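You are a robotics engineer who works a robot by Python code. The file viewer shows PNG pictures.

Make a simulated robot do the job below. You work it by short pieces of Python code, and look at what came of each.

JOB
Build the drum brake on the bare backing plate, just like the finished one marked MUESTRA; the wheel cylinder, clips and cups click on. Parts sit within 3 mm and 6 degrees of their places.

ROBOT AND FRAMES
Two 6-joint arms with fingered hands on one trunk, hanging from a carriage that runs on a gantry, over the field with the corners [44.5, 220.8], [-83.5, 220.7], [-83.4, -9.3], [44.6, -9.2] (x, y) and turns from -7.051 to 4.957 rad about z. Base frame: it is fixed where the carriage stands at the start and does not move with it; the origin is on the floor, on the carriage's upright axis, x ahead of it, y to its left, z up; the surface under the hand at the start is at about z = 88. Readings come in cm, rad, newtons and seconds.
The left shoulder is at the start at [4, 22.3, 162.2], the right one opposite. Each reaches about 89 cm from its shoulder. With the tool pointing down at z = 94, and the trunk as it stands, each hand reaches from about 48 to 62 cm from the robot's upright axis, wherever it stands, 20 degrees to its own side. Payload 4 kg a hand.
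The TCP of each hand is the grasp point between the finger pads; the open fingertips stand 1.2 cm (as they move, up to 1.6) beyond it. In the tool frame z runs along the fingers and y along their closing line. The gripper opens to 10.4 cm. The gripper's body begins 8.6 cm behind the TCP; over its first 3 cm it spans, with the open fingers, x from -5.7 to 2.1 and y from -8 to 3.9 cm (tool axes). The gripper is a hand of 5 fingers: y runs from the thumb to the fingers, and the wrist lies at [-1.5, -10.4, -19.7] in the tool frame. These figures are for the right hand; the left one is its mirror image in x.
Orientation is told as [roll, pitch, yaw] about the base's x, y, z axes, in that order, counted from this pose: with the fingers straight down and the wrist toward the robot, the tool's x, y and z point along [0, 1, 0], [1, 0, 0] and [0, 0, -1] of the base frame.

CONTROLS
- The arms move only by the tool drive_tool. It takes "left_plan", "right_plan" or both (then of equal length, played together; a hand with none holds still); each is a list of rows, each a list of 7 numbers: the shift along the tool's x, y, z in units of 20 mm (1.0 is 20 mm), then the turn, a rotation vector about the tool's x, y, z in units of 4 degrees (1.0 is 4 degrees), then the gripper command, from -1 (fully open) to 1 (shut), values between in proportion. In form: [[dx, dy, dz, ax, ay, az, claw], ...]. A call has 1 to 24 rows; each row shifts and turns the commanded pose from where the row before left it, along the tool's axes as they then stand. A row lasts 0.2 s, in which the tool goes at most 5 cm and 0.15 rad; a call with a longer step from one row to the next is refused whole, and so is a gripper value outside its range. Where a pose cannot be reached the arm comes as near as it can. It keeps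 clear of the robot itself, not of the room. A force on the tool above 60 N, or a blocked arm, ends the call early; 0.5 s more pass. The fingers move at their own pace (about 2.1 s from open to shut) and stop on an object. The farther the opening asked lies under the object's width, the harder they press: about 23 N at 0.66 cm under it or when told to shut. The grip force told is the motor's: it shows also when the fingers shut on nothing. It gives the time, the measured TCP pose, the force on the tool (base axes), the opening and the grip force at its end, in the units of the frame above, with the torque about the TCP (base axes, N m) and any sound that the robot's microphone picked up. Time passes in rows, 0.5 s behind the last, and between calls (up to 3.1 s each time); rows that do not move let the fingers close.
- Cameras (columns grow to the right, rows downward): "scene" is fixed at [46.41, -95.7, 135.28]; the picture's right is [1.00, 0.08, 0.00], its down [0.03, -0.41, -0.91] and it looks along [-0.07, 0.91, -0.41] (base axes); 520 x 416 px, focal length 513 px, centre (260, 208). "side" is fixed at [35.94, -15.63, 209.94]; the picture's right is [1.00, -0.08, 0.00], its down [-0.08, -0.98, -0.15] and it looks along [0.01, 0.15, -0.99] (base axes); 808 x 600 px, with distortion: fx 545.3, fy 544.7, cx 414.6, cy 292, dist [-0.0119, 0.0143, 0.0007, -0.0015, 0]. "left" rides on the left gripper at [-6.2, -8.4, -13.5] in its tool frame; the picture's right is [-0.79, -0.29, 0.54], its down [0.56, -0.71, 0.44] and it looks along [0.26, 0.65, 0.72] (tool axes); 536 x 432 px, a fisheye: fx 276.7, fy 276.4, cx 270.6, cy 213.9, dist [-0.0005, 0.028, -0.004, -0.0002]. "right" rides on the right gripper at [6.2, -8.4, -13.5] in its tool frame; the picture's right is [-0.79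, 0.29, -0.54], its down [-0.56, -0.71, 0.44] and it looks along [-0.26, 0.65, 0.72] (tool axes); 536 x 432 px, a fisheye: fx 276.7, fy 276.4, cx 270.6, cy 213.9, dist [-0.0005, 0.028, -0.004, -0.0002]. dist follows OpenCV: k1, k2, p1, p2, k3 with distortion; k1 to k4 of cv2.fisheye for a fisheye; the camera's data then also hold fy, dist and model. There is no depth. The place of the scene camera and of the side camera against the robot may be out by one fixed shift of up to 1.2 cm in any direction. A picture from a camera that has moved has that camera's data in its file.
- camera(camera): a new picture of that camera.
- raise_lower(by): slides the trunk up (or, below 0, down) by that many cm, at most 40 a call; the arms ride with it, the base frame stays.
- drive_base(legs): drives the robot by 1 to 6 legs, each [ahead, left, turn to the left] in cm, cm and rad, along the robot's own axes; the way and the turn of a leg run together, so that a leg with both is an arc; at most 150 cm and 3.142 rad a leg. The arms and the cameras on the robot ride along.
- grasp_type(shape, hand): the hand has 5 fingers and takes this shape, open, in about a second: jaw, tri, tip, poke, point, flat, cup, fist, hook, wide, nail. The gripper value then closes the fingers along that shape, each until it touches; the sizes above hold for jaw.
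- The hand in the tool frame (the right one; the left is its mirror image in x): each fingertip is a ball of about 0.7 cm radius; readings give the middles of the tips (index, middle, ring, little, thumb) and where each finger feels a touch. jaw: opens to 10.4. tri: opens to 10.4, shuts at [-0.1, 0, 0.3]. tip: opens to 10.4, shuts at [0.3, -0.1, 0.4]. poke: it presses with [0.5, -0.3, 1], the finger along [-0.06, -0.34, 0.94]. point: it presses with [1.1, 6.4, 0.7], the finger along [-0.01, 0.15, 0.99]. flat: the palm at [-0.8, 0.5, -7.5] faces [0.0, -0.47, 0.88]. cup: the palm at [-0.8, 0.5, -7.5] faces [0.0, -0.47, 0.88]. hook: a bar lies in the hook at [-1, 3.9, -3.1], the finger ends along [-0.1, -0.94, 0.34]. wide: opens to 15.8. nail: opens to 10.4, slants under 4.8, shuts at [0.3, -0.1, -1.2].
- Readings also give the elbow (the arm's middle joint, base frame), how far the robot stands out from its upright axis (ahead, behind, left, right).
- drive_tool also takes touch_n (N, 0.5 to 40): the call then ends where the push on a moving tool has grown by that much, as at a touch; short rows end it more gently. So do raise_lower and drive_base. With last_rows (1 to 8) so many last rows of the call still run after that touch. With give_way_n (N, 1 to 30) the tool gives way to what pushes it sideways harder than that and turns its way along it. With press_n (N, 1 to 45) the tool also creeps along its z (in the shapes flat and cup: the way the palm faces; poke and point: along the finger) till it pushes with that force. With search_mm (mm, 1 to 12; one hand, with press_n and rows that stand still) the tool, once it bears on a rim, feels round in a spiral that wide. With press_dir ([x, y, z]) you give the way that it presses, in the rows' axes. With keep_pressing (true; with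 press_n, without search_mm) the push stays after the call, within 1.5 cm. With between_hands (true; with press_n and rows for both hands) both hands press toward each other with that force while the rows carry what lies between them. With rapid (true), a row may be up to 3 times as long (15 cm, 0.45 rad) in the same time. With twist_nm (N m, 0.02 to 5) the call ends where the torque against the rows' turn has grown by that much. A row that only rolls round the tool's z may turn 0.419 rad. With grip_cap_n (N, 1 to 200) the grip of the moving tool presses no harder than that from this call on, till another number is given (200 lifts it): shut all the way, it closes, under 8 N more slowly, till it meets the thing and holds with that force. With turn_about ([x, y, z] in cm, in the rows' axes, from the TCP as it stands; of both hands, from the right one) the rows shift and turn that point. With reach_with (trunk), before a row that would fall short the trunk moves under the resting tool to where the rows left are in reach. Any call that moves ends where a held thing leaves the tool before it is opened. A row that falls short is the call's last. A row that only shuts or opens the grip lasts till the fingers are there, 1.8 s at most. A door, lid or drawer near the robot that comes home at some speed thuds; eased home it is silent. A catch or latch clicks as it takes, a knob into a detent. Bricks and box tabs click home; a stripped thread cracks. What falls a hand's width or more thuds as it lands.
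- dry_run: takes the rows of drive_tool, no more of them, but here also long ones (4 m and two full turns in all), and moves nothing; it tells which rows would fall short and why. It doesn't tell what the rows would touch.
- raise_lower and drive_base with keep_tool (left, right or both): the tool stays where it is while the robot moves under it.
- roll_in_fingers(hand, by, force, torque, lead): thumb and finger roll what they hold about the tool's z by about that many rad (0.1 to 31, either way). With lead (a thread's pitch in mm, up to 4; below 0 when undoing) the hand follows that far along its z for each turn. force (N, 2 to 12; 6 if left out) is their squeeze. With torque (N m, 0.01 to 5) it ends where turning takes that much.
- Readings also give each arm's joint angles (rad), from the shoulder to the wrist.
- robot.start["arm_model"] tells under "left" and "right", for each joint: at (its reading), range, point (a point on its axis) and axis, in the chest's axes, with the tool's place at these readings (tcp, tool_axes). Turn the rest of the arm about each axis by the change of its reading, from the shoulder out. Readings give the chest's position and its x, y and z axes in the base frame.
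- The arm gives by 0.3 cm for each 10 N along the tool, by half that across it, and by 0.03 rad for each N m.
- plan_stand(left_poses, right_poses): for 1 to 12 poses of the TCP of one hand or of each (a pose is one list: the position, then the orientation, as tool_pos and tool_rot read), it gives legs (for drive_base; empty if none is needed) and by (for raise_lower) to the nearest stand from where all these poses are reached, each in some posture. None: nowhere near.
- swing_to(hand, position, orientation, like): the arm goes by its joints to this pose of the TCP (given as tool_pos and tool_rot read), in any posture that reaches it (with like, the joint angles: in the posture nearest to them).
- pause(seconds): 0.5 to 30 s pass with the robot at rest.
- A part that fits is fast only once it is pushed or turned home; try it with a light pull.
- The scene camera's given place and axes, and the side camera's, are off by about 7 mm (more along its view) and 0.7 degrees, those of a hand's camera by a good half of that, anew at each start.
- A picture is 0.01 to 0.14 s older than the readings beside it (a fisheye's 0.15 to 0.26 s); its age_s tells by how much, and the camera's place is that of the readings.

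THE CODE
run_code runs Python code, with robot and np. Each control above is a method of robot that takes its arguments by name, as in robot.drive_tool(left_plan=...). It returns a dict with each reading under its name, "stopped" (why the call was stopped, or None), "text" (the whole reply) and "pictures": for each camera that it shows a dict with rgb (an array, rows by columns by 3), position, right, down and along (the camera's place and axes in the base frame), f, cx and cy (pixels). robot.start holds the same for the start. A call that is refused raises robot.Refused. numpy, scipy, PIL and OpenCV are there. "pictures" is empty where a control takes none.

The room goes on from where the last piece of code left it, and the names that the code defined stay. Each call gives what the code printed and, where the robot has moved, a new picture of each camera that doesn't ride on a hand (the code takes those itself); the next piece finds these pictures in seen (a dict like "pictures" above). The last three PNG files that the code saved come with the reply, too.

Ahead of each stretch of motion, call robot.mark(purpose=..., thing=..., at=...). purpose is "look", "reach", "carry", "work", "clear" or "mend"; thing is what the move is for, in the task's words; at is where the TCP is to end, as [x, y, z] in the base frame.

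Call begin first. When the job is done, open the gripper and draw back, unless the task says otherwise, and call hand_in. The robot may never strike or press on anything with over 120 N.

Request:
begin()

```text
The code runs in /workdir/runs/start0.
time_s: 0.0
left_tool_pos: [37.33, 34.65, 114.87]
left_tool_rot: [0.0, 0.0, -0.001]
left_wrist_force: [0.4, -0.4, -0.1]
left_ft_torque: [0.01, -0.01, -0.06]
left_finger_gap: 10.35
left_grasp_force: 0.1
left_shape: jaw
left_fingertips: [[-1.03, 5.78, 0.28], [0.97, 5.92, 0.46], [3.16, 5.84, 0.04], [5.49, 5.51, -1.84], [-0.06, -5.86, 0.19]]
left_joint angles: [-0.375, 0.401, 0.0, 2.145, 0.23, -1.1, 0.241]
left_elbow: [-4.98, 35.65, 131.61]
right_tool_pos: [61.67, -8.28, 98.04]
right_tool_rot: [-0.001, 0.002, -0.001]
right_wrist_force: [-0.3, 0.8, -0.2]
right_ft_torque: [0.0, -0.01, 0.0]
right_finger_gap: 10.35
right_grasp_force: 0.0
right_shape: jaw
right_fingertips: [[1.11, 5.75, 0.29], [-0.97, 5.88, 0.35], [-3.05, 5.88, 0.02], [-5.47, 5.55, -1.79], [0.04, -5.97, 0.18]]
right_joint angles: [0.696, -0.101, 0.0, 0.309, 2.861, 0.372, -2.873]
right_elbow: [28.32, -18.92, 137.78]
trunk travel left (down, up): [-79.5, 0.5]
robot x, y, heading: [0.23, 0.24, 0.003]
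stands out: [69.3, 11.2, 42.5, 28.4]
chest position: [-0.06, -0.02, 162.13]
chest axes: [[1.0, 0.0, 0.0], [0.0, 1.0, 0.0], [0.0, 0.0, 1.0]]
at 0 s; pictures: scene, side
```

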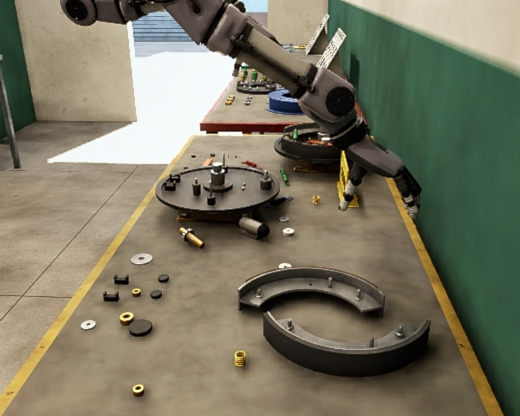

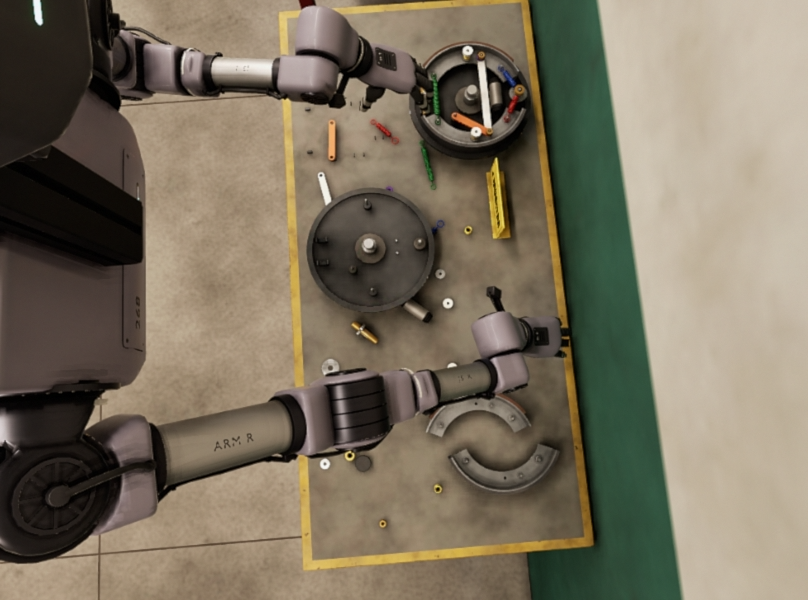

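```python
import numpy as np, cv2, os
from PIL import Image
print(robot.start.keys())
print(robot.start['text'] if 'text' in robot.start else '')
for k,v in robot.start['pictures'].items():
    print(k, {a:(b if a!='rgb' else b.shape) for a,b in v.items()})
print(robot.start['arm_model'])
def save(img,name,crop=None,s=1):
    a=img
    if crop is not None:
        x0,y0,x1,y1=crop; a=a[y0:y1,x0:x1]
    if s!=1: a=cv2.resize(a,None,fx=s,fy=s,interpolation=cv2.INTER_CUBIC)
    Image.fromarray(a).save(name)
P0=robot.start['pictures']
save(P0['side']['rgb'],'a.png',(290,20,560,260),4)
L=robot.camera(camera='left'); R=robot.camera(camera='right')
print(L.keys()); print(L['text'])
save(L['pictures']['left']['rgb'],'b.png',s=2)
save(R['pictures']['right']['rgb'],'c.png',s=2)
```

```text
dict_keys(['stopped', 'text', 'time_s', 'left_tool_pos', 'left_tool_rot', 'left_wrist_force', 'left_ft_torque', 'left_finger_gap', 'left_grasp_force', 'left_shape', 'left_fingertips', 'left_joint angles', 'left_elbow', 'right_tool_pos', 'right_tool_rot', 'right_wrist_force', 'right_ft_torque', 'right_finger_gap', 'right_grasp_force', 'right_shape', 'right_fingertips', 'right_joint angles', 'right_elbow', 'trunk travel left (down, up)', 'robot x, y, heading', 'stands out', 'chest position', 'chest axes', 'pictures', 'arm_model'])
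time_s: 0.0
left_tool_pos: [37.33, 34.65, 114.87]
left_tool_rot: [0.0, 0.0, -0.001]
left_wrist_force: [0.4, -0.4, -0.1]
left_ft_torque: [0.01, -0.01, -0.06]
left_finger_gap: 10.35
left_grasp_force: 0.1
left_shape: jaw
left_fingertips: [[-1.03, 5.78, 0.28], [0.97, 5.92, 0.46], [3.16, 5.84, 0.04], [5.49, 5.51, -1.84], [-0.06, -5.86, 0.19]]
left_joint angles: [-0.375, 0.401, 0.0, 2.145, 0.23, -1.1, 0.241]
left_elbow: [-4.98, 35.65, 131.61]
right_tool_pos: [61.67, -8.28, 98.04]
right_tool_rot: [-0.001, 0.002, -0.001]
right_wrist_force: [-0.3, 0.8, -0.2]
right_ft_torque: [0.0, -0.01, 0.0]
right_finger_gap: 10.35
right_grasp_force: 0.0
right_shape: jaw
right_fingertips: [[1.11, 5.75, 0.29], [-0.97, 5.88, 0.35], [-3.05, 5.88, 0.02], [-5.47, 5.55, -1.79], [0.04, -5.97, 0.18]]
right_joint angles: [0.696, -0.101, 0.0, 0.309, 2.861, 0.372, -2.873]
right_elbow: [28.32, -18.92, 137.78]
trunk travel left (down, up): [-79.5, 0.5]
robot x, y, heading: [0.23, 0.24, 0.003]
stands out: [69.3, 11.2, 42.5, 28.4]
chest position: [-0.06, -0.02, 162.13]
chest axes: [[1.0, 0.0, 0.0], [0.0, 1.0, 0.0], [0.0, 0.0, 1.0]]
scene {'position': array([ 46.41, -95.7 , 135.28]), 'right': array([0.9967, 0.0811, 0.    ]), 'down': array([ 0.0333, -0.41  , -0.9115]), 'along': array([-0.0739,  0.9085, -0.4113]), 'f': 513.2, 'cx': 260.0, 'cy': 208.0, 'age_s': 0.087, 'rgb': (416, 520, 3)}
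right {'position': array([ 53.42,  -2.13, 111.65]), 'right': array([ 0.2892, -0.7888,  0.5423]), 'down': array([-0.7062, -0.5583, -0.4355]), 'along': array([ 0.6463, -0.2571, -0.7185]), 'f': 276.7, 'cx': 270.6, 'cy': 213.9, 'fy': 276.4, 'dist': array([-0.0005,  0.028 , -0.004 , -0.0002]), 'model': 'fisheye', 'age_s': 0.193, 'rgb': (432, 536, 3)}
left {'position': array([ 29.05,  28.54, 128.44]), 'right': array([-0.2886, -0.7894, -0.5417]), 'down': array([-0.7062,  0.5576, -0.4364]), 'along': array([ 0.6465,  0.2566, -0.7185]), 'f': 276.7, 'cx': 270.6, 'cy': 213.9, 'fy': 276.4, 'dist': array([-0.0005,  0.028 , -0.004 , -0.0002]), 'model': 'fisheye', 'age_s': 0.223, 'rgb': (432, 536, 3)}
side {'position': array([ 35.94, -15.63, 209.94]), 'right': array([ 0.9968, -0.0795,  0.    ]), 'down': array([-0.0785, -0.985 , -0.1535]), 'along': array([ 0.0122,  0.153 , -0.9881]), 'f': 545.3, 'cx': 414.6, 'cy': 292.0, 'fy': 544.7, 'dist': array([-0.0119,  0.0143,  0.0007, -0.0015,  0.    ]), 'model': 'radial', 'age_s': 0.084, 'rgb': (600, 808, 3)}
{'left': {'at': [-0.37472, 0.4009, 0.0, 2.14536, 0.23091, -1.09973, 0.24033], 'range': [[-1.15192, 2.96706], [-0.40143, 2.56563], [0.0, 0.0], [0.03491, 2.51327], [-2.86234, 2.86234], [-2.00713, 2.00713], [-3.00197, 3.00197]], 'point': [[4.0, 15.23, 0.0], [4.0, 22.3, 0.0], [0.52, 26.33, -8.84], [-4.78, 35.73, -30.59], [5.42, 34.62, -31.81], [26.87, 36.25, -27.58], [30.18, 36.25, -31.97]], 'axis': [[0.0, -1.0, 0.0], [0.9306, 0.0, -0.3661], [0.0, 0.0, 0.0], [-0.1428, -0.9207, -0.3631], [-0.9643, 0.2121, -0.1584], [-0.1901, -0.9713, -0.1433], [-0.6018, -0.0001, 0.7986]], 'slides': [False, False, False, False, False, False, False], 'tcp': [37.31, 34.75, -47.31], 'tool_axes': [[0.0, 1.0, 0.0], [1.0, 0.0, 0.0], [0.0, 0.0, -1.0]]}, 'right': {'at': [0.69604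, -0.10123, 0.0, 0.30857, 2.8599, 0.37228, -2.87334], 'range': [[-1.15192, 2.96706], [-0.40143, 2.56563], [0.0, 0.0], [0.03491, 2.51327], [-2.86234, 2.86234], [-2.00713, 2.00713], [-3.00197, 3.00197]], 'point': [[4.0, -15.24, 0.0], [4.0, -22.3, 0.0], [10.59, -21.26, -7.88], [28.27, -18.82, -24.33], [34.96, -17.77, -32.15], [51.29, -9.72, -44.34], [54.6, -9.72, -48.73]], 'axis': [[0.0, -1.0, 0.0], [-0.7674, 0.0, -0.6412], [0.0, 0.0, 0.0], [0.0648, -0.9949, -0.0776], [0.8408, 0.0963, -0.5327], [-0.2116, 0.9642, -0.1597], [0.602, -0.0001, -0.7985]], 'slides': [False, False, False, False, False, False, False], 'tcp': [61.74, -8.22, -64.06], 'tool_axes': [[0.0, 1.0, -0.0001], [1.0, 0.0, 0.0002], [0.0002, -0.0001, -1.0]]}}
dict_keys(['stopped', 'text', 'taken', 'pictures'])
taken
at 0 s; pictures: a.png, b.png, c.png
```

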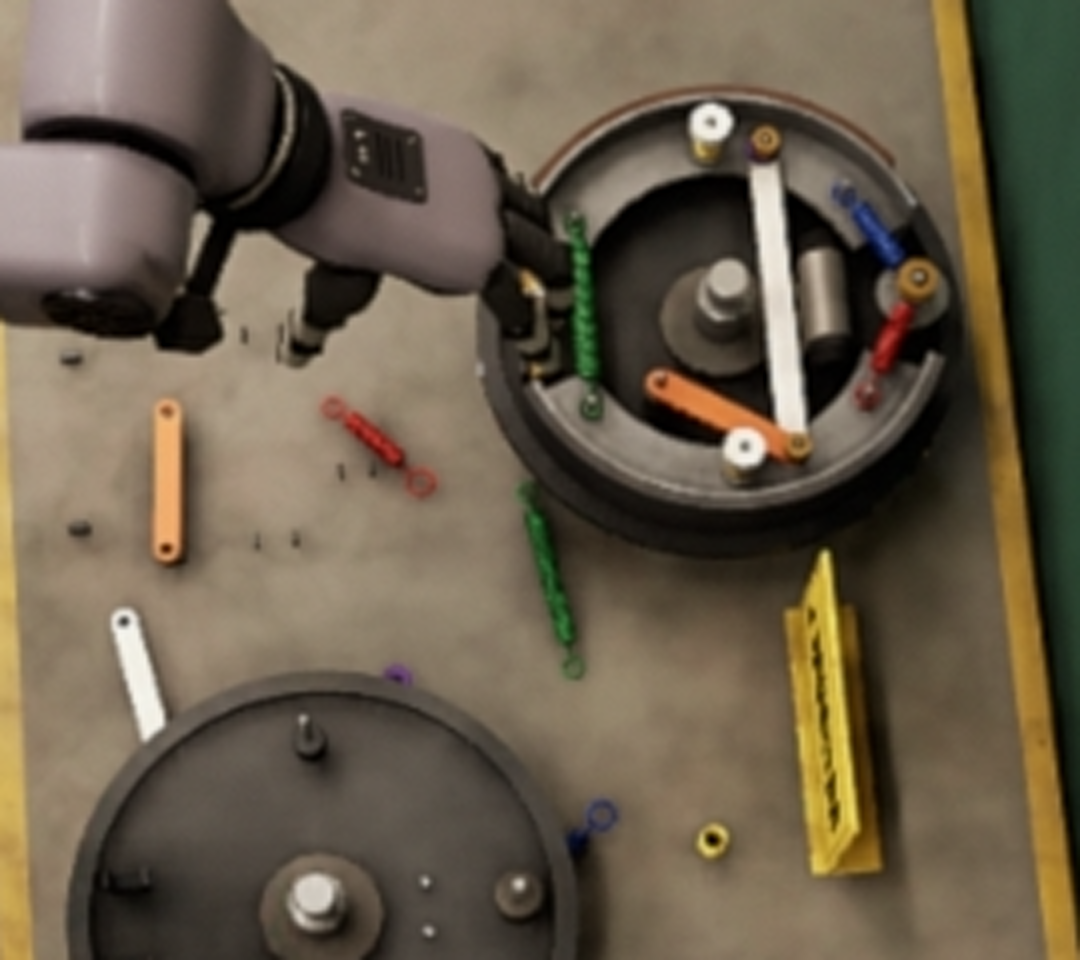

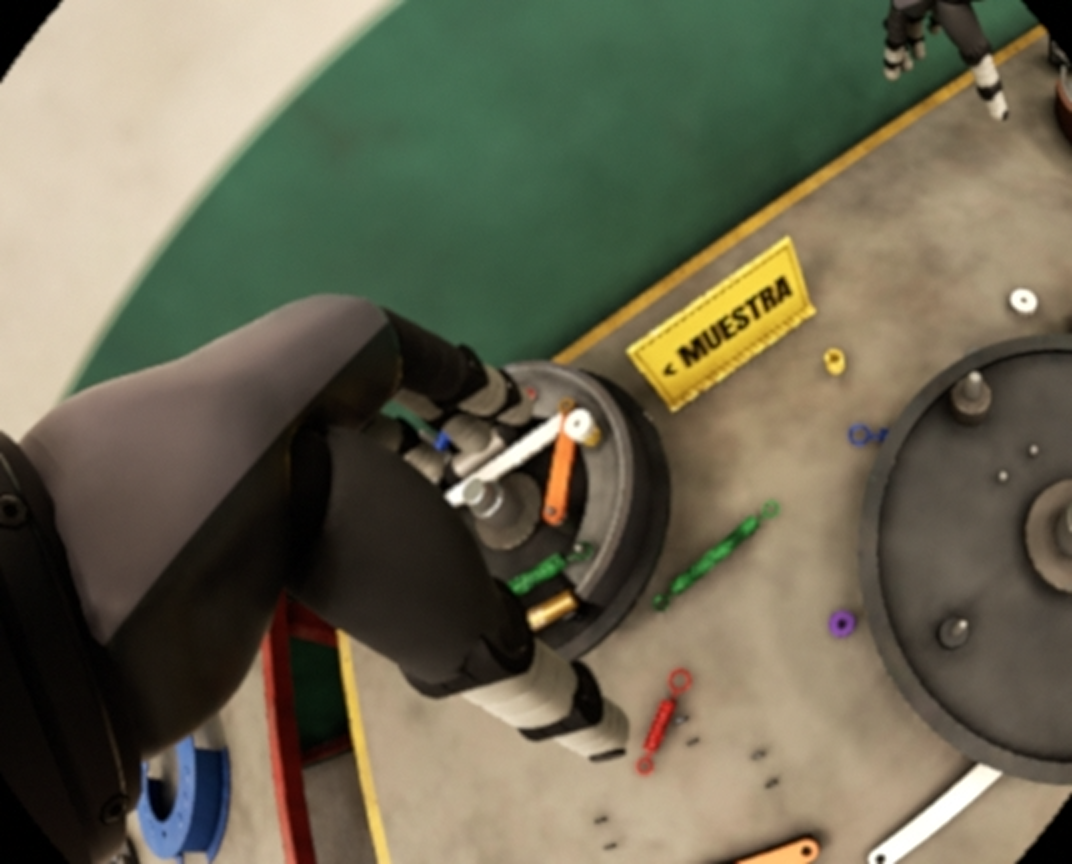

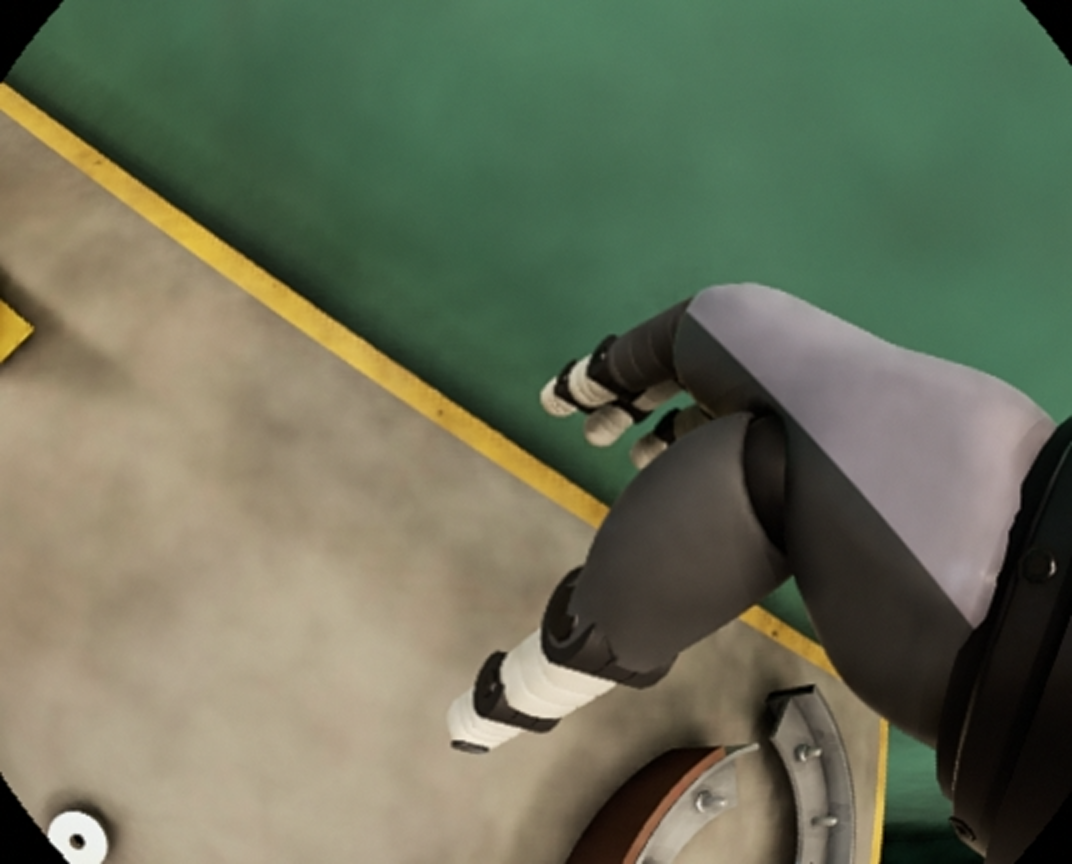

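```python
save(P0['side']['rgb'],'a.png',(290,170,530,390),4.5)
save(P0['side']['rgb'],'b.png',(300,340,580,560),4)
save(P0['scene']['rgb'],'c.png',(60,110,440,410),3)
```

```text
at 0 s; pictures: a.png, b.png, c.png
```

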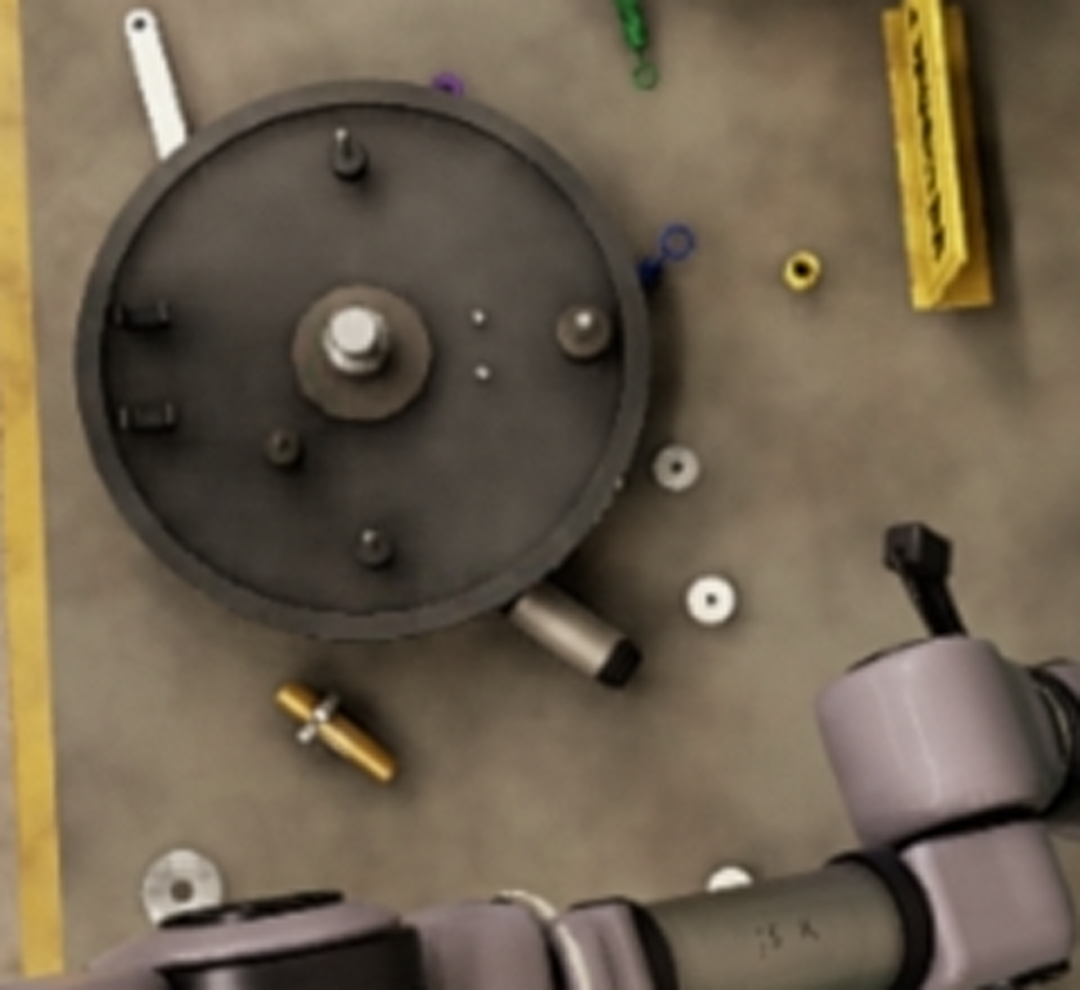

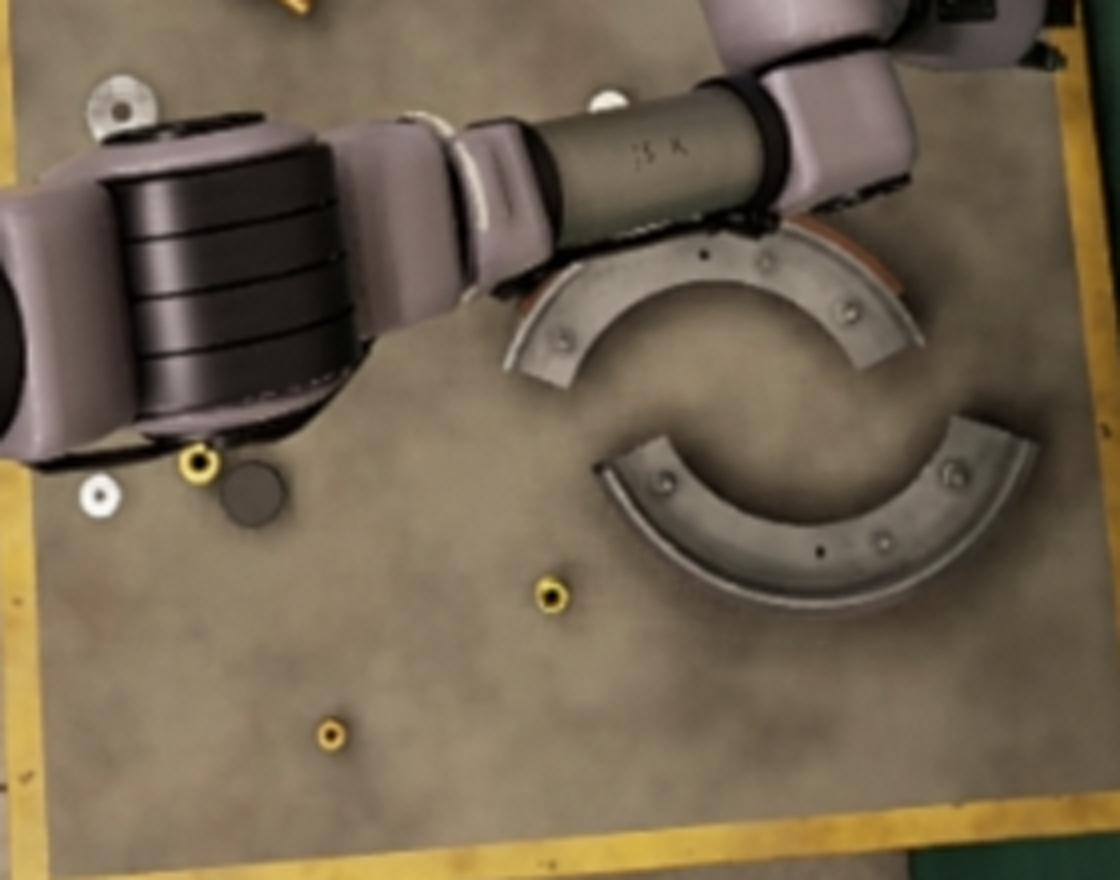

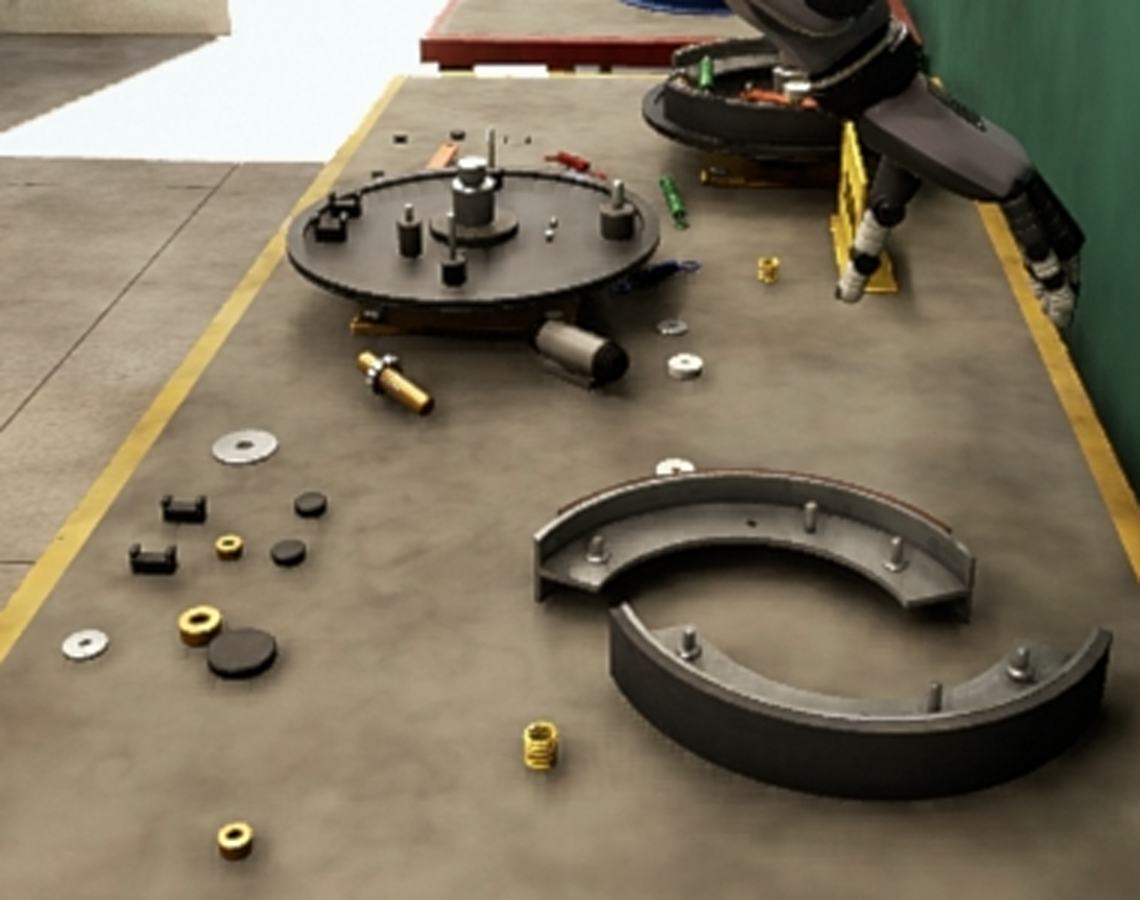

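```python
from scipy.spatial.transform import Rotation as Rot
from scipy.optimize import least_squares
import time
def grab(cam,n=1):
    ims=[]
    for i in range(n):
        p=robot.camera(camera=cam)['pictures'][cam]
        ims.append(p['rgb'].astype(np.float32))
    p=dict(p); p['rgbf']=np.mean(ims,0); p['rgb']=np.clip(p['rgbf']+0.5,0,255).astype(np.uint8); p['name']=cam
    return p
def axes(c):
    M=np.array([c['right'],c['down'],c['along']],float)
    U,S,Vt=np.linalg.svd(M); return U@Vt
def proj(c,X):
    X=np.atleast_2d(np.array(X,float)); q=(X-c['position'])@axes(c).T
    fy=c.get('fy',c['f']); m=c.get('model')
    if m=='fisheye':
        r=np.hypot(q[:,0],q[:,1]); th=np.arctan2(r,q[:,2]); k=c['dist']
        td=th*(1+k[0]*th**2+k[1]*th**4+k[2]*th**6+k[3]*th**8); s=td/np.maximum(r,1e-12)
        x=q[:,0]*s; y=q[:,1]*s
    else:
        x=q[:,0]/q[:,2]; y=q[:,1]/q[:,2]
        if m=='radial':
            k1,k2,p1,p2,k3=c['dist']; r2=x*x+y*y; d=1+k1*r2+k2*r2**2+k3*r2**3
            x,y=x*d+2*p1*x*y+p2*(r2+2*x*x), y*d+p1*(r2+2*y*y)+2*p2*x*y
    return np.stack([c['f']*x+c['cx'],fy*y+c['cy']],1)
def ray(c,uv):
    uv=np.atleast_2d(np.array(uv,float)); fy=c.get('fy',c['f']); m=c.get('model')
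    x=(uv[:,0]-c['cx'])/c['f']; y=(uv[:,1]-c['cy'])/fy
    if m=='fisheye':
        td=np.hypot(x,y); th=td.copy(); k=c['dist']
        for i in range(20): th=td/(1+k[0]*th**2+k[1]*th**4+k[2]*th**6+k[3]*th**8)
        s=np.sin(th)/np.maximum(td,1e-12); d=np.stack([x*s,y*s,np.cos(th)],1)
    else:
        if m=='radial':
            k1,k2,p1,p2,k3=c['dist']; x0,y0=x.copy(),y.copy()
            for i in range(20):
                r2=x*x+y*y; dd=1+k1*r2+k2*r2**2+k3*r2**3
                x,y=(x0-2*p1*x*y-p2*(r2+2*x*x))/dd,(y0-p1*(r2+2*y*y)-2*p2*x*y)/dd
        d=np.stack([x,y,np.ones_like(x)],1); d/=np.linalg.norm(d,axis=1)[:,None]
    return d@axes(c)
def onz(c,uv,z):
    d=ray(c,uv); t=(z-c['position'][2])/d[:,2]; return (c['position']+d*t[:,None]).squeeze()
def tri(obs):
    A=np.zeros((3,3)); b=np.zeros(3)
    for c,uv in obs:
        d=ray(c,uv)[0]; M=np.eye(3)-np.outer(d,d); A+=M; b+=M@c['position']
    X=np.linalg.solve(A,b); return X,[np.round(proj(c,X)[0]-uv,1) for c,uv in obs]
def zoom(c,crop,s,name=None,gamma=1.0,grid=10,marks=None):
    x0,y0,x1,y1=crop; a=c.get('rgbf',c['rgb']).astype(np.float32)[y0:y1,x0:x1]
    a=cv2.resize(a,None,fx=s,fy=s,interpolation=cv2.INTER_CUBIC)
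    a=(255*(np.clip(a,0,255)/255)**gamma).astype(np.uint8); a=np.ascontiguousarray(a)
    if grid:
        for x in range((x0//grid+1)*grid,x1,grid):
            X=int((x-x0+.5)*s); cv2.line(a,(X,0),(X,6),(0,255,255),1); cv2.putText(a,str(x),(X-12,18),0,0.4,(0,255,255),1)
        for y in range((y0//grid+1)*grid,y1,grid):
            Y=int((y-y0+.5)*s); cv2.line(a,(0,Y),(6,Y),(0,255,255),1); cv2.putText(a,str(y),(8,Y+4),0,0.4,(0,255,255),1)
    if marks is not None:
        for u,v in np.atleast_2d(marks):
            cv2.circle(a,(int(round((u-x0+.5)*s)),int(round((v-y0+.5)*s))),1,(255,0,255),-1)
    if name: Image.fromarray(a).save(name)
    return a
def ortho(c,cx,cy,z,half,res=1000,name=None,gamma=1.0,grid=1,marks=None):
    # top view: picture right = +x, up = +y
    xs=cx+(np.arange(res)+.5-res/2)*2*half/res; ys=cy-(np.arange(res)+.5-res/2)*2*half/res
    X,Y=np.meshgrid(xs,ys); uv=proj(c,np.stack([X.ravel(),Y.ravel(),np.full(X.size,z)],1)).astype(np.float32)
    a=cv2.remap(c.get('rgbf',c['rgb']).astype(np.float32),uv[:,0].reshape(res,res),uv[:,1].reshape(res,res),cv2.INTER_CUBIC)
    a=np.ascontiguousarray((255*(np.clip(a,0,255)/255)**gamma).astype(np.uint8)); k=res/2/half
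    if grid:
        for x in np.arange(np.ceil((cx-half)/grid)*grid,cx+half,grid):
            U=int((x-cx+half)*k); cv2.line(a,(U,0),(U,8),(0,255,255),1); cv2.putText(a,'%g'%round(x,2),(U-10,20),0,0.4,(0,255,255),1)
        for y in np.arange(np.ceil((cy-half)/grid)*grid,cy+half,grid):
            V=int((cy+half-y)*k); cv2.line(a,(0,V),(8,V),(0,255,255),1); cv2.putText(a,'%g'%round(y,2),(10,V+4),0,0.4,(0,255,255),1)
    if marks is not None:
        for m in np.atleast_2d(marks):
            cv2.circle(a,(int(round((m[0]-cx+half)*k)),int(round((cy+half-m[1])*k))),1,(255,0,255),-1)
    if name: Image.fromarray(a).save(name)
    return a
t=time.time()
S0=grab('side',10); C0=grab('scene',10); L0=grab('left',6); R0=grab('right',6)
print(time.time()-t)
zoom(S0,(400,35,540,165),8,'a.png',0.7)
zoom(C0,(145,135,305,255),7,'b.png',0.7)
zoom(L0,(190,160,350,340),6,'c.png',0.7)
```

```text
20.414936304092407
at 0 s; pictures: a.png, b.png, c.png
```

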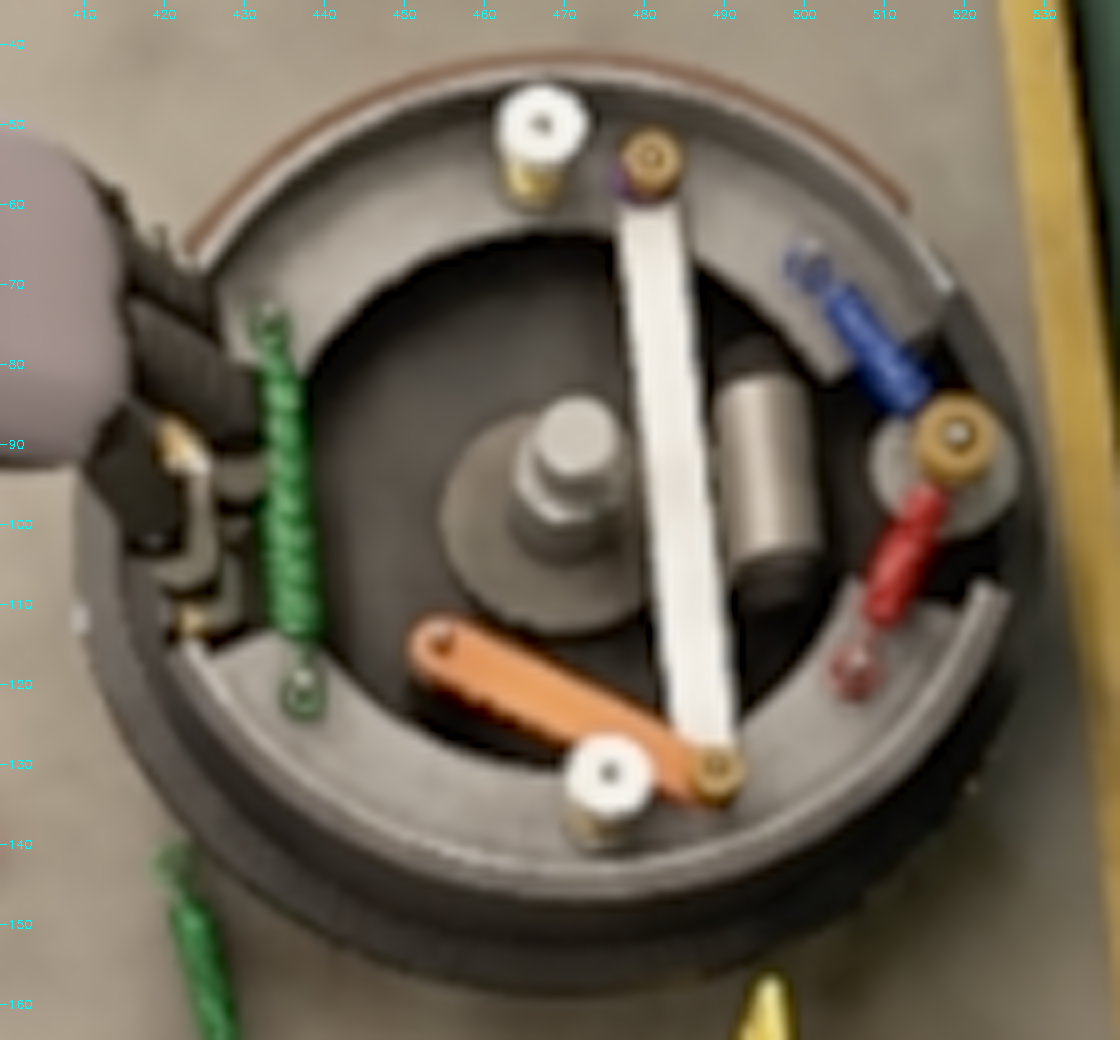

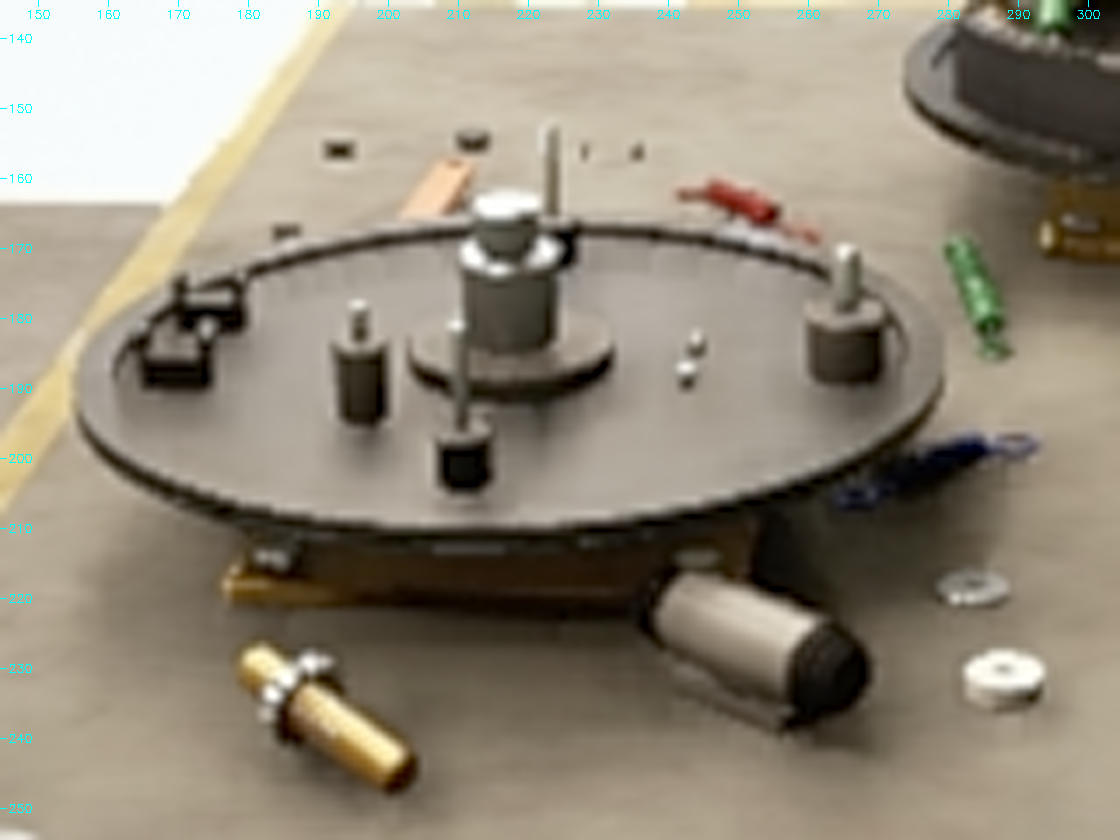

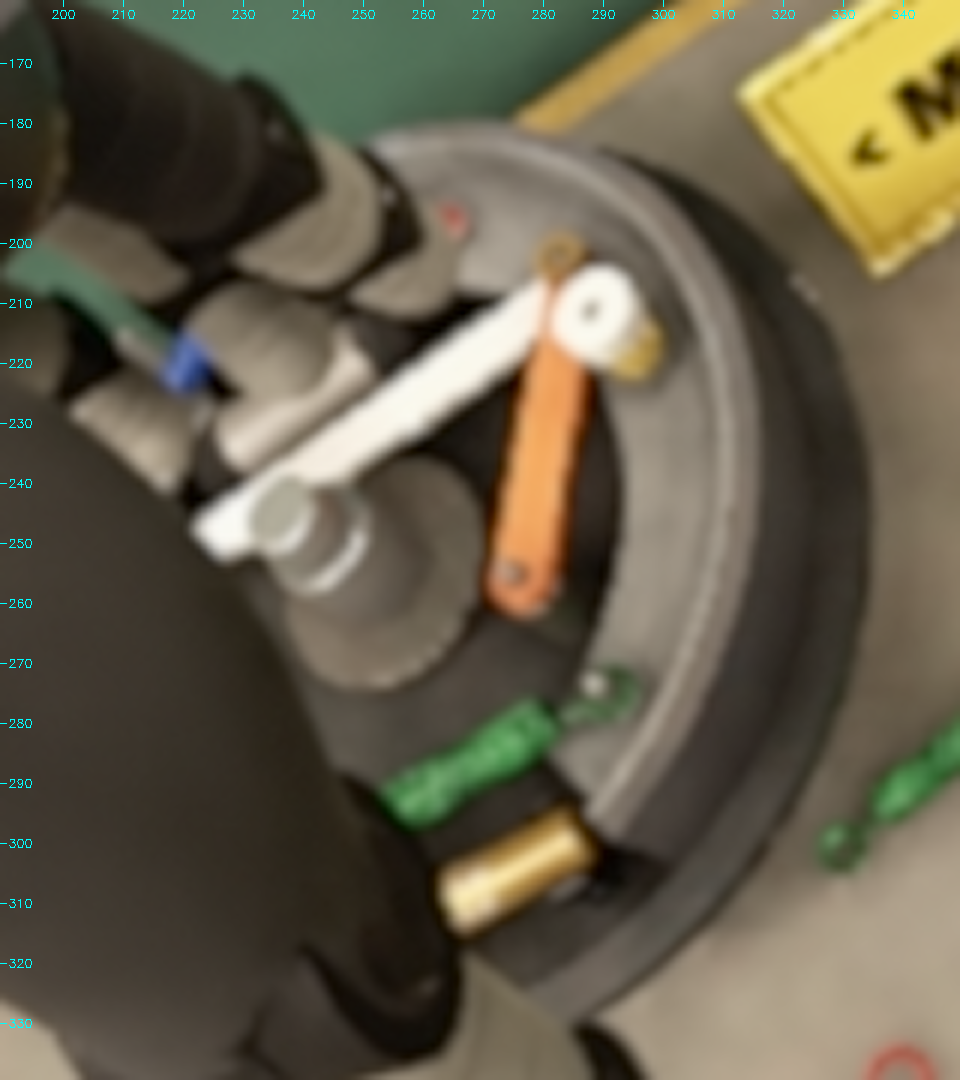

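```python
zoom(S0,(300,180,445,320),7,'a.png',0.6)
zoom(L0,(400,120,536,400),4,'b.png',0.7)
zoom(S0,(415,380,570,510),7,'c.png',0.8)
for n,a,b in [('spindle',(368.3,243.5),(216.8,163.7)),('anchor',(419.6,240.5),(265.5,170)),('cupW',(447.6,302.8),(288,229.8)),('washer',(440,273.5),(283.5,218)),('clip',(382.3,523.3),(138,388)),('bigW',(330,367.3),(141,258))]:
    print(n,tri([(S0,a),(C0,b)]))
for n,a,b in [('cupW',(447.6,302.8),(511,150.5)),('anchor',(419.6,240.5),(486.5,189)),('samp cup',(475.5,131),(288,211))]:
    print(n,tri([(S0,a),(L0,b)]))
```

```text
spindle (array([28.0484552 , 13.09164673, 96.66989558]), [array([-1.3,  0.3]), array([ 1.3, -0. ])])
anchor (array([39.06119977, 13.20379775, 95.45573771]), [array([-1.2,  0.2]), array([ 1.2, -0.1])])
cupW (array([44.60452504,  0.31418364, 87.04216064]), [array([-0.6,  0.1]), array([ 0.7, -0. ])])
washer (array([43.4542477 ,  7.32468703, 86.41120588]), [array([-0.8,  0.1]), array([ 0.9, -0.1])])
clip (array([ 26.5548401 , -46.15563824,  86.69647037]), [array([-0.1,  0. ]), array([ 0.2, -0. ])])
bigW (array([ 16.93651283, -12.09735362,  86.07851451]), [array([-0.9,  0.3]), array([1.1, 0. ])])
cupW (array([45.40955348,  0.4786532 , 88.50477374]), [array([ 3.3, -1.8]), array([4.5, 2.2])])
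anchor (array([39.93846347, 13.14213175, 97.11437383]), [array([ 3. , -1.7]), array([5.3, 2.7])])
samp cup (array([53.30047214, 35.86036224, 99.59146821]), [array([ 0.4, -2.1]), array([ 3.2, -0.4])])
at 0 s; pictures: a.png, b.png, c.png
```

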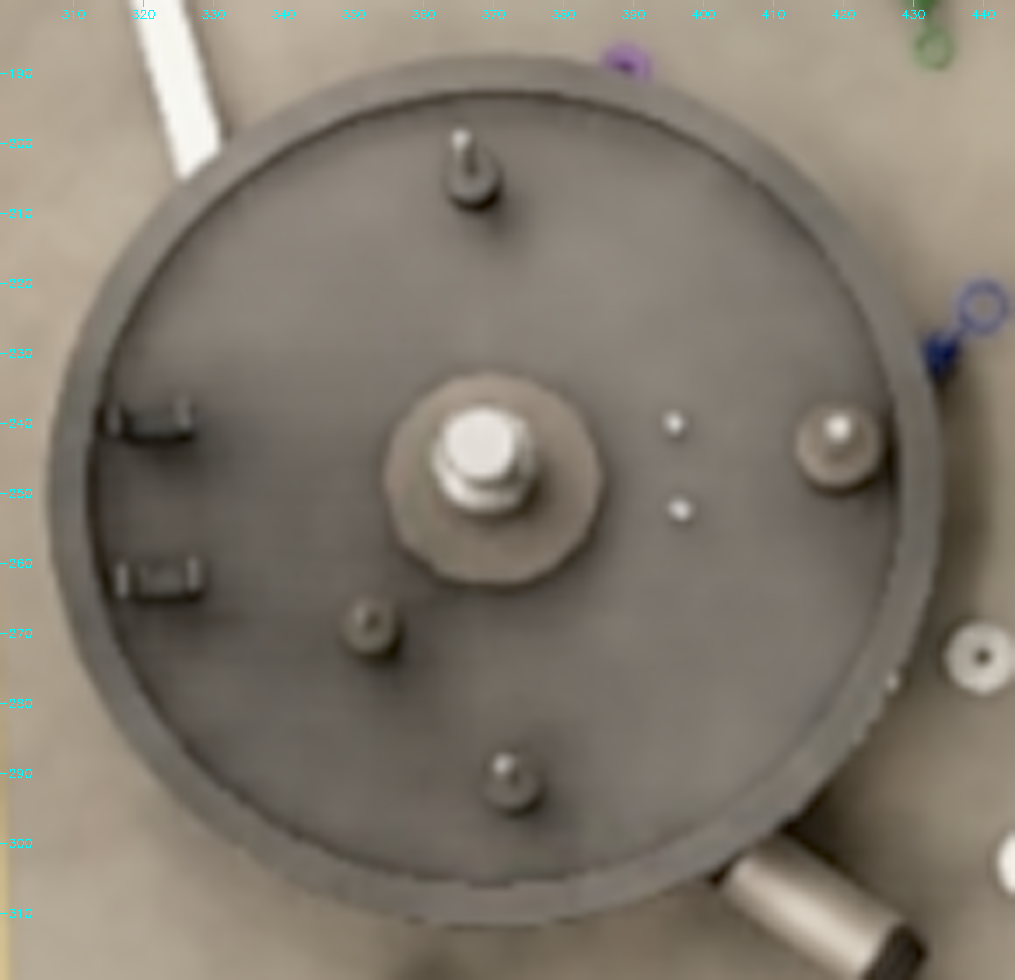

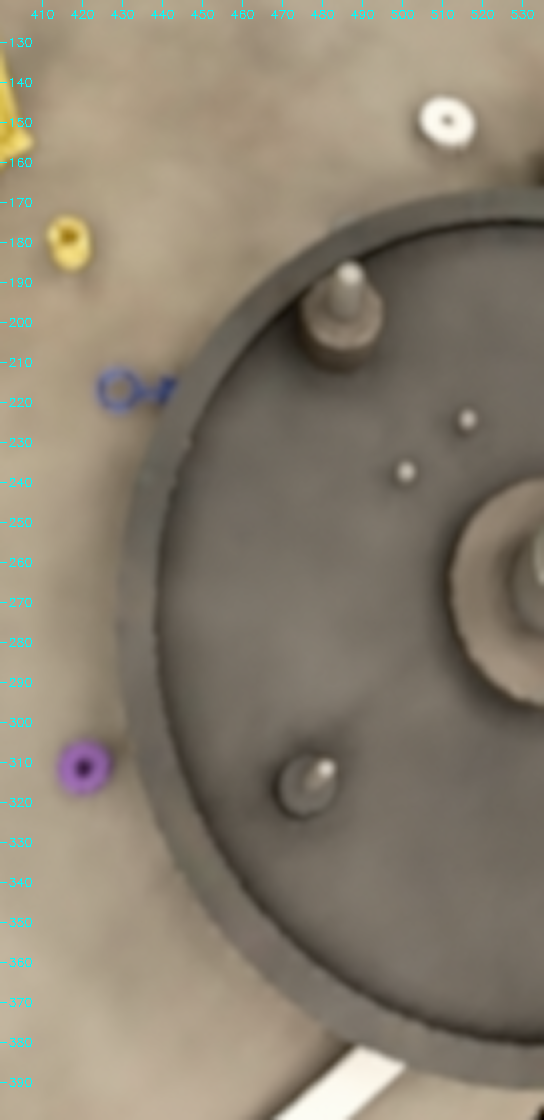

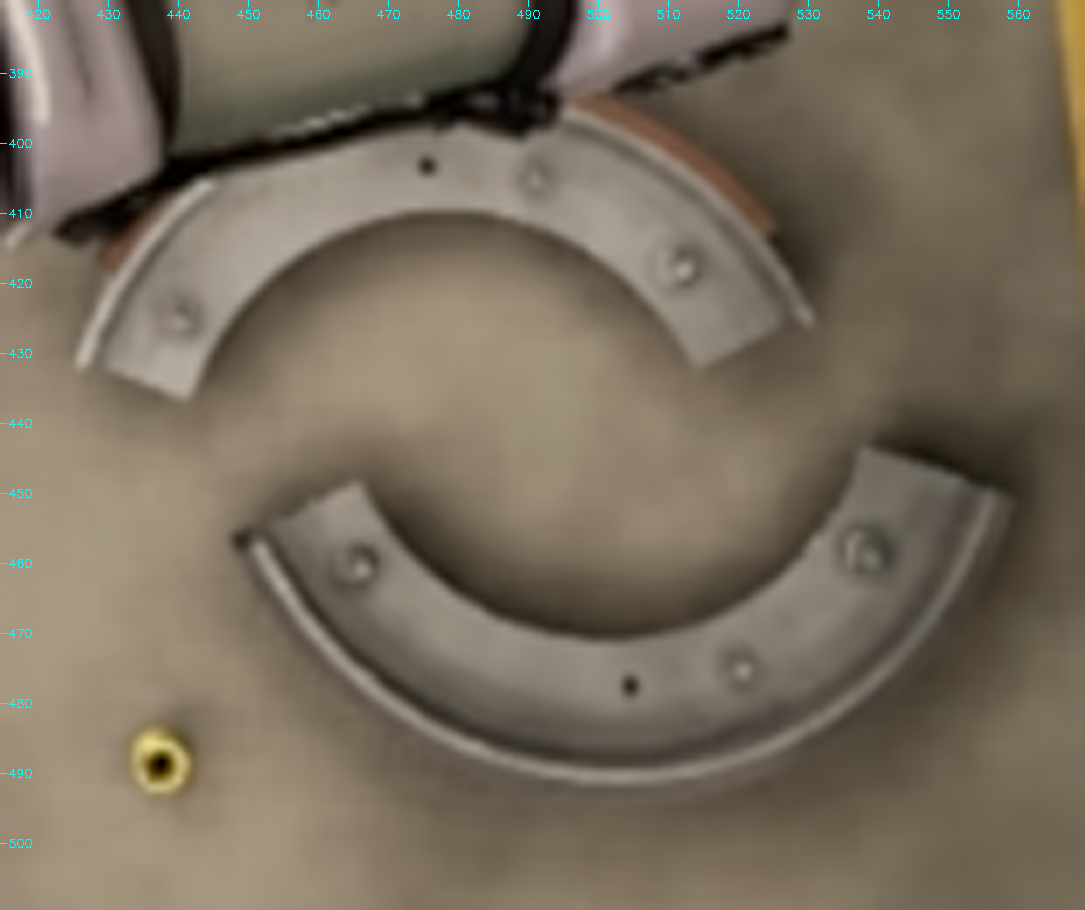

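```python
AM=robot.start['arm_model']
R0m=np.array([[0,1,0],[1,0,0],[0,0,-1.]]).T
def rpy2R(r): return Rot.from_euler('xyz',r).as_matrix()@R0m
def R2rpy(Rm): return Rot.from_matrix(Rm@R0m.T).as_euler('xyz')
def Ryaw(y,tx=0,ty=0):
    # yaw in degrees, then tilt about the tool's own x and y (degrees)
    return rpy2R([0,0,np.radians(y)])@Rot.from_rotvec(np.radians([tx,ty,0])).as_matrix()
def rodr(a,t):
    K=np.array([[0,-a[2],a[1]],[a[2],0,-a[0]],[-a[1],a[0],0]]); return np.eye(3)+np.sin(t)*K+(1-np.cos(t))*K@K
JI=[0,1,3,4,5,6]
ARM={}
for h in AM:
    m=AM[h]; ax=np.array(m['axis'])[JI]; ax/=np.linalg.norm(ax,axis=1)[:,None]
    T=np.array(m['tool_axes']).T; U,S,Vt=np.linalg.svd(T)
    ARM[h]=dict(at=np.array(m['at'])[JI],rng=np.array(m['range'])[JI],pt=np.array(m['point'])[JI],ax=ax,tcp=np.array(m['tcp']),T=U@Vt)
def fk(h,q,full=False):
    a=ARM[h]; Rm=np.eye(3); t=np.zeros(3); pts=[]; axs=[]
    for i in range(6):
        pts.append(Rm@a['pt'][i]+t); axs.append(Rm@a['ax'][i])
        Ri=rodr(a['ax'][i],q[i]-a['at'][i]); t=t+Rm@(a['pt'][i]-Ri@a['pt'][i]); Rm=Rm@Ri
    p=Rm@a['tcp']+t
    if full: return p,Rm@a['T'],np.array(pts),np.array(axs)
    return p,Rm@a['T']
def rvec(M):
    c=np.clip((np.trace(M)-1)/2,-1,1); th=np.arccos(c); v=np.array([M[2,1]-M[1,2],M[0,2]-M[2,0],M[1,0]-M[0,1]])
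    if th<1e-6: return v/2
    if th>3.1: return Rot.from_matrix(M).as_rotvec()
    return v*th/2/np.sin(th)
def ik(h,p,Rm,q0,it=60):
    q=np.array(q0,float); rng=ARM[h]['rng']
    for k in range(it):
        pp,RR,pts,axs=fk(h,q,True); e=np.r_[(p-pp)/30,rvec(Rm@RR.T)]
        if np.linalg.norm(e)<2e-4: return q,True
        J=np.vstack([np.cross(axs,pp-pts).T/30,axs.T]); dq=J.T@np.linalg.solve(J@J.T+1e-3*np.eye(6),e)
        dq*=min(1,0.5/np.abs(dq).max()); q=np.clip(q+dq,rng[:,0],rng[:,1])
    return q,False
QN={'left':np.array([0.0,0.4,1.5,0.2,-0.8,0.2]),'right':np.array([0.0,0.4,1.5,-0.2,-0.8,-0.2])}
def Rz(a): return rodr([0,0,1],a)
def ikw(h,p,Rm,stand,q0=None):
    x,y,z,hd=stand; Rb=Rz(np.radians(hd))
    q,ok=ik(h,Rb.T@(np.array(p,float)-[x,y,z]),Rb.T@Rm,QN[h] if q0 is None else q0)
    rng=ARM[h]['rng']; mg=np.min(np.minimum(q-rng[:,0],rng[:,1]-q))
    return q,ok,mg
for h in ARM:
    print(h,ikw(h,[50,22 if h=='left' else -22,94],Ryaw(0),(0,0,145,0)))
# yaw range of the right hand at z=93 as a function of place in the chest frame
for cz in (162,150,140,130):
    print('chest z',cz)
    for y in (10,0,-10,-22,-35,-50):
        row=[]
        for x in (25,35,45,55,65):
            oks=[]
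            for sgn in (1,-1):
                q=None
                q,ok,mg=ikw('right',[x,y,93],Ryaw(20 if y>-22 else 0),(0,0,cz,0))
                last=None
                if ok:
                    for yw in np.arange(20 if y>-22 else 0,sgn*181,sgn*10):
                        q,ok,mg=ikw('right',[x,y,93],Ryaw(yw),(0,0,cz,0),q)
                        if not ok or mg<0.03: break
                        last=yw
                oks.append(last)
            row.append('%5s..%-5s'%(oks[1],oks[0]))
        print('  y',y,' | '.join(row))
```

```text
left (array([ 0.050797  , -0.15230703,  1.70280566, -0.14115646, -1.10638531,
       -0.02234247]), True, np.float64(0.24912297399095368))
right (array([ 0.05053642, -0.15186458,  1.70274591, -0.14061796, -1.10599507,
       -0.02231492]), True, np.float64(0.249565420282202))
chest z 162
  y 10  None..None  |  None..None  |  None..None  |  None..None  |  None..None 
  y 0  None..None  |  None..None  |  None..None  |  None..None  |  None..None 
  y -10    20..170   |   -10..170   |   -50..100   |   -20..40    |  None..None 
  y -22  -160..170   |  -150..170   |  -100..90    |   -40..40    |  None..None 
  y -35  -170..160   |  -170..150   |  -110..60    |   -40..10    |  None..None 
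  y -50  -180..100   |  -140..50    |   -90..10    |  None..None  |  None..None 
chest z 150
  y 10  None..None  |  None..None  |  None..None  |  None..None  |  None..None 
  y 0  None..None  |  None..None  |  None..None  |  None..None  |  None..None 
  y -10  None..None  |  None..None  |  None..None  |     0..100   |   -30..40   
  y -22   -20..120   |   -40..120   |  -160..170   |  -100..90    |   -50..40   
  y -35  -140..130   |  -140..120   |  -170..160   |  -110..70    |   -50..20   
  y -50  -150..140   |  -170..150   |  -150..70    |   -90..30    |  None..None 
chest z 140
  y 10  None..None  |  None..None  |  None..None  |  None..None  |  None..None 
  y 0  None..None  |  None..None  |  None..None  |  None..None  |  None..None 
  y -10  None..None  |  None..None  |  None..None  |    20..130   |   -10..70   
  y -22     0..100   |   -10..100   |   -30..100   |  -150..140   |   -80..70   
  y -35  -110..40    |  -110..110   |  -110..100   |  -150..110   |   -90..50   
  y -50  None..None  |  -110..30    |  -130..110   |  -130..60    |   -70..10   
chest z 130
  y 10  None..None  |  None..None  |  None..None  |  None..None  |  None..None 
  y 0  None..None  |  None..None  |  None..None  |  None..None  |  None..None 
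  y -10  None..None  |  None..None  |  None..None  |  None..None  |    10..90   
  y -22  None..None  |  None..None  |   -10..80    |  -100..80    |  -100..90   
  y -35  None..None  |   -90..0     |   -90..90    |  -100..90    |  -110..70   
  y -50  None..None  |  None..None  |   -90..90    |  -150..80    |   -90..30
at 0 s; pictures: none, as the robot has not moved
```

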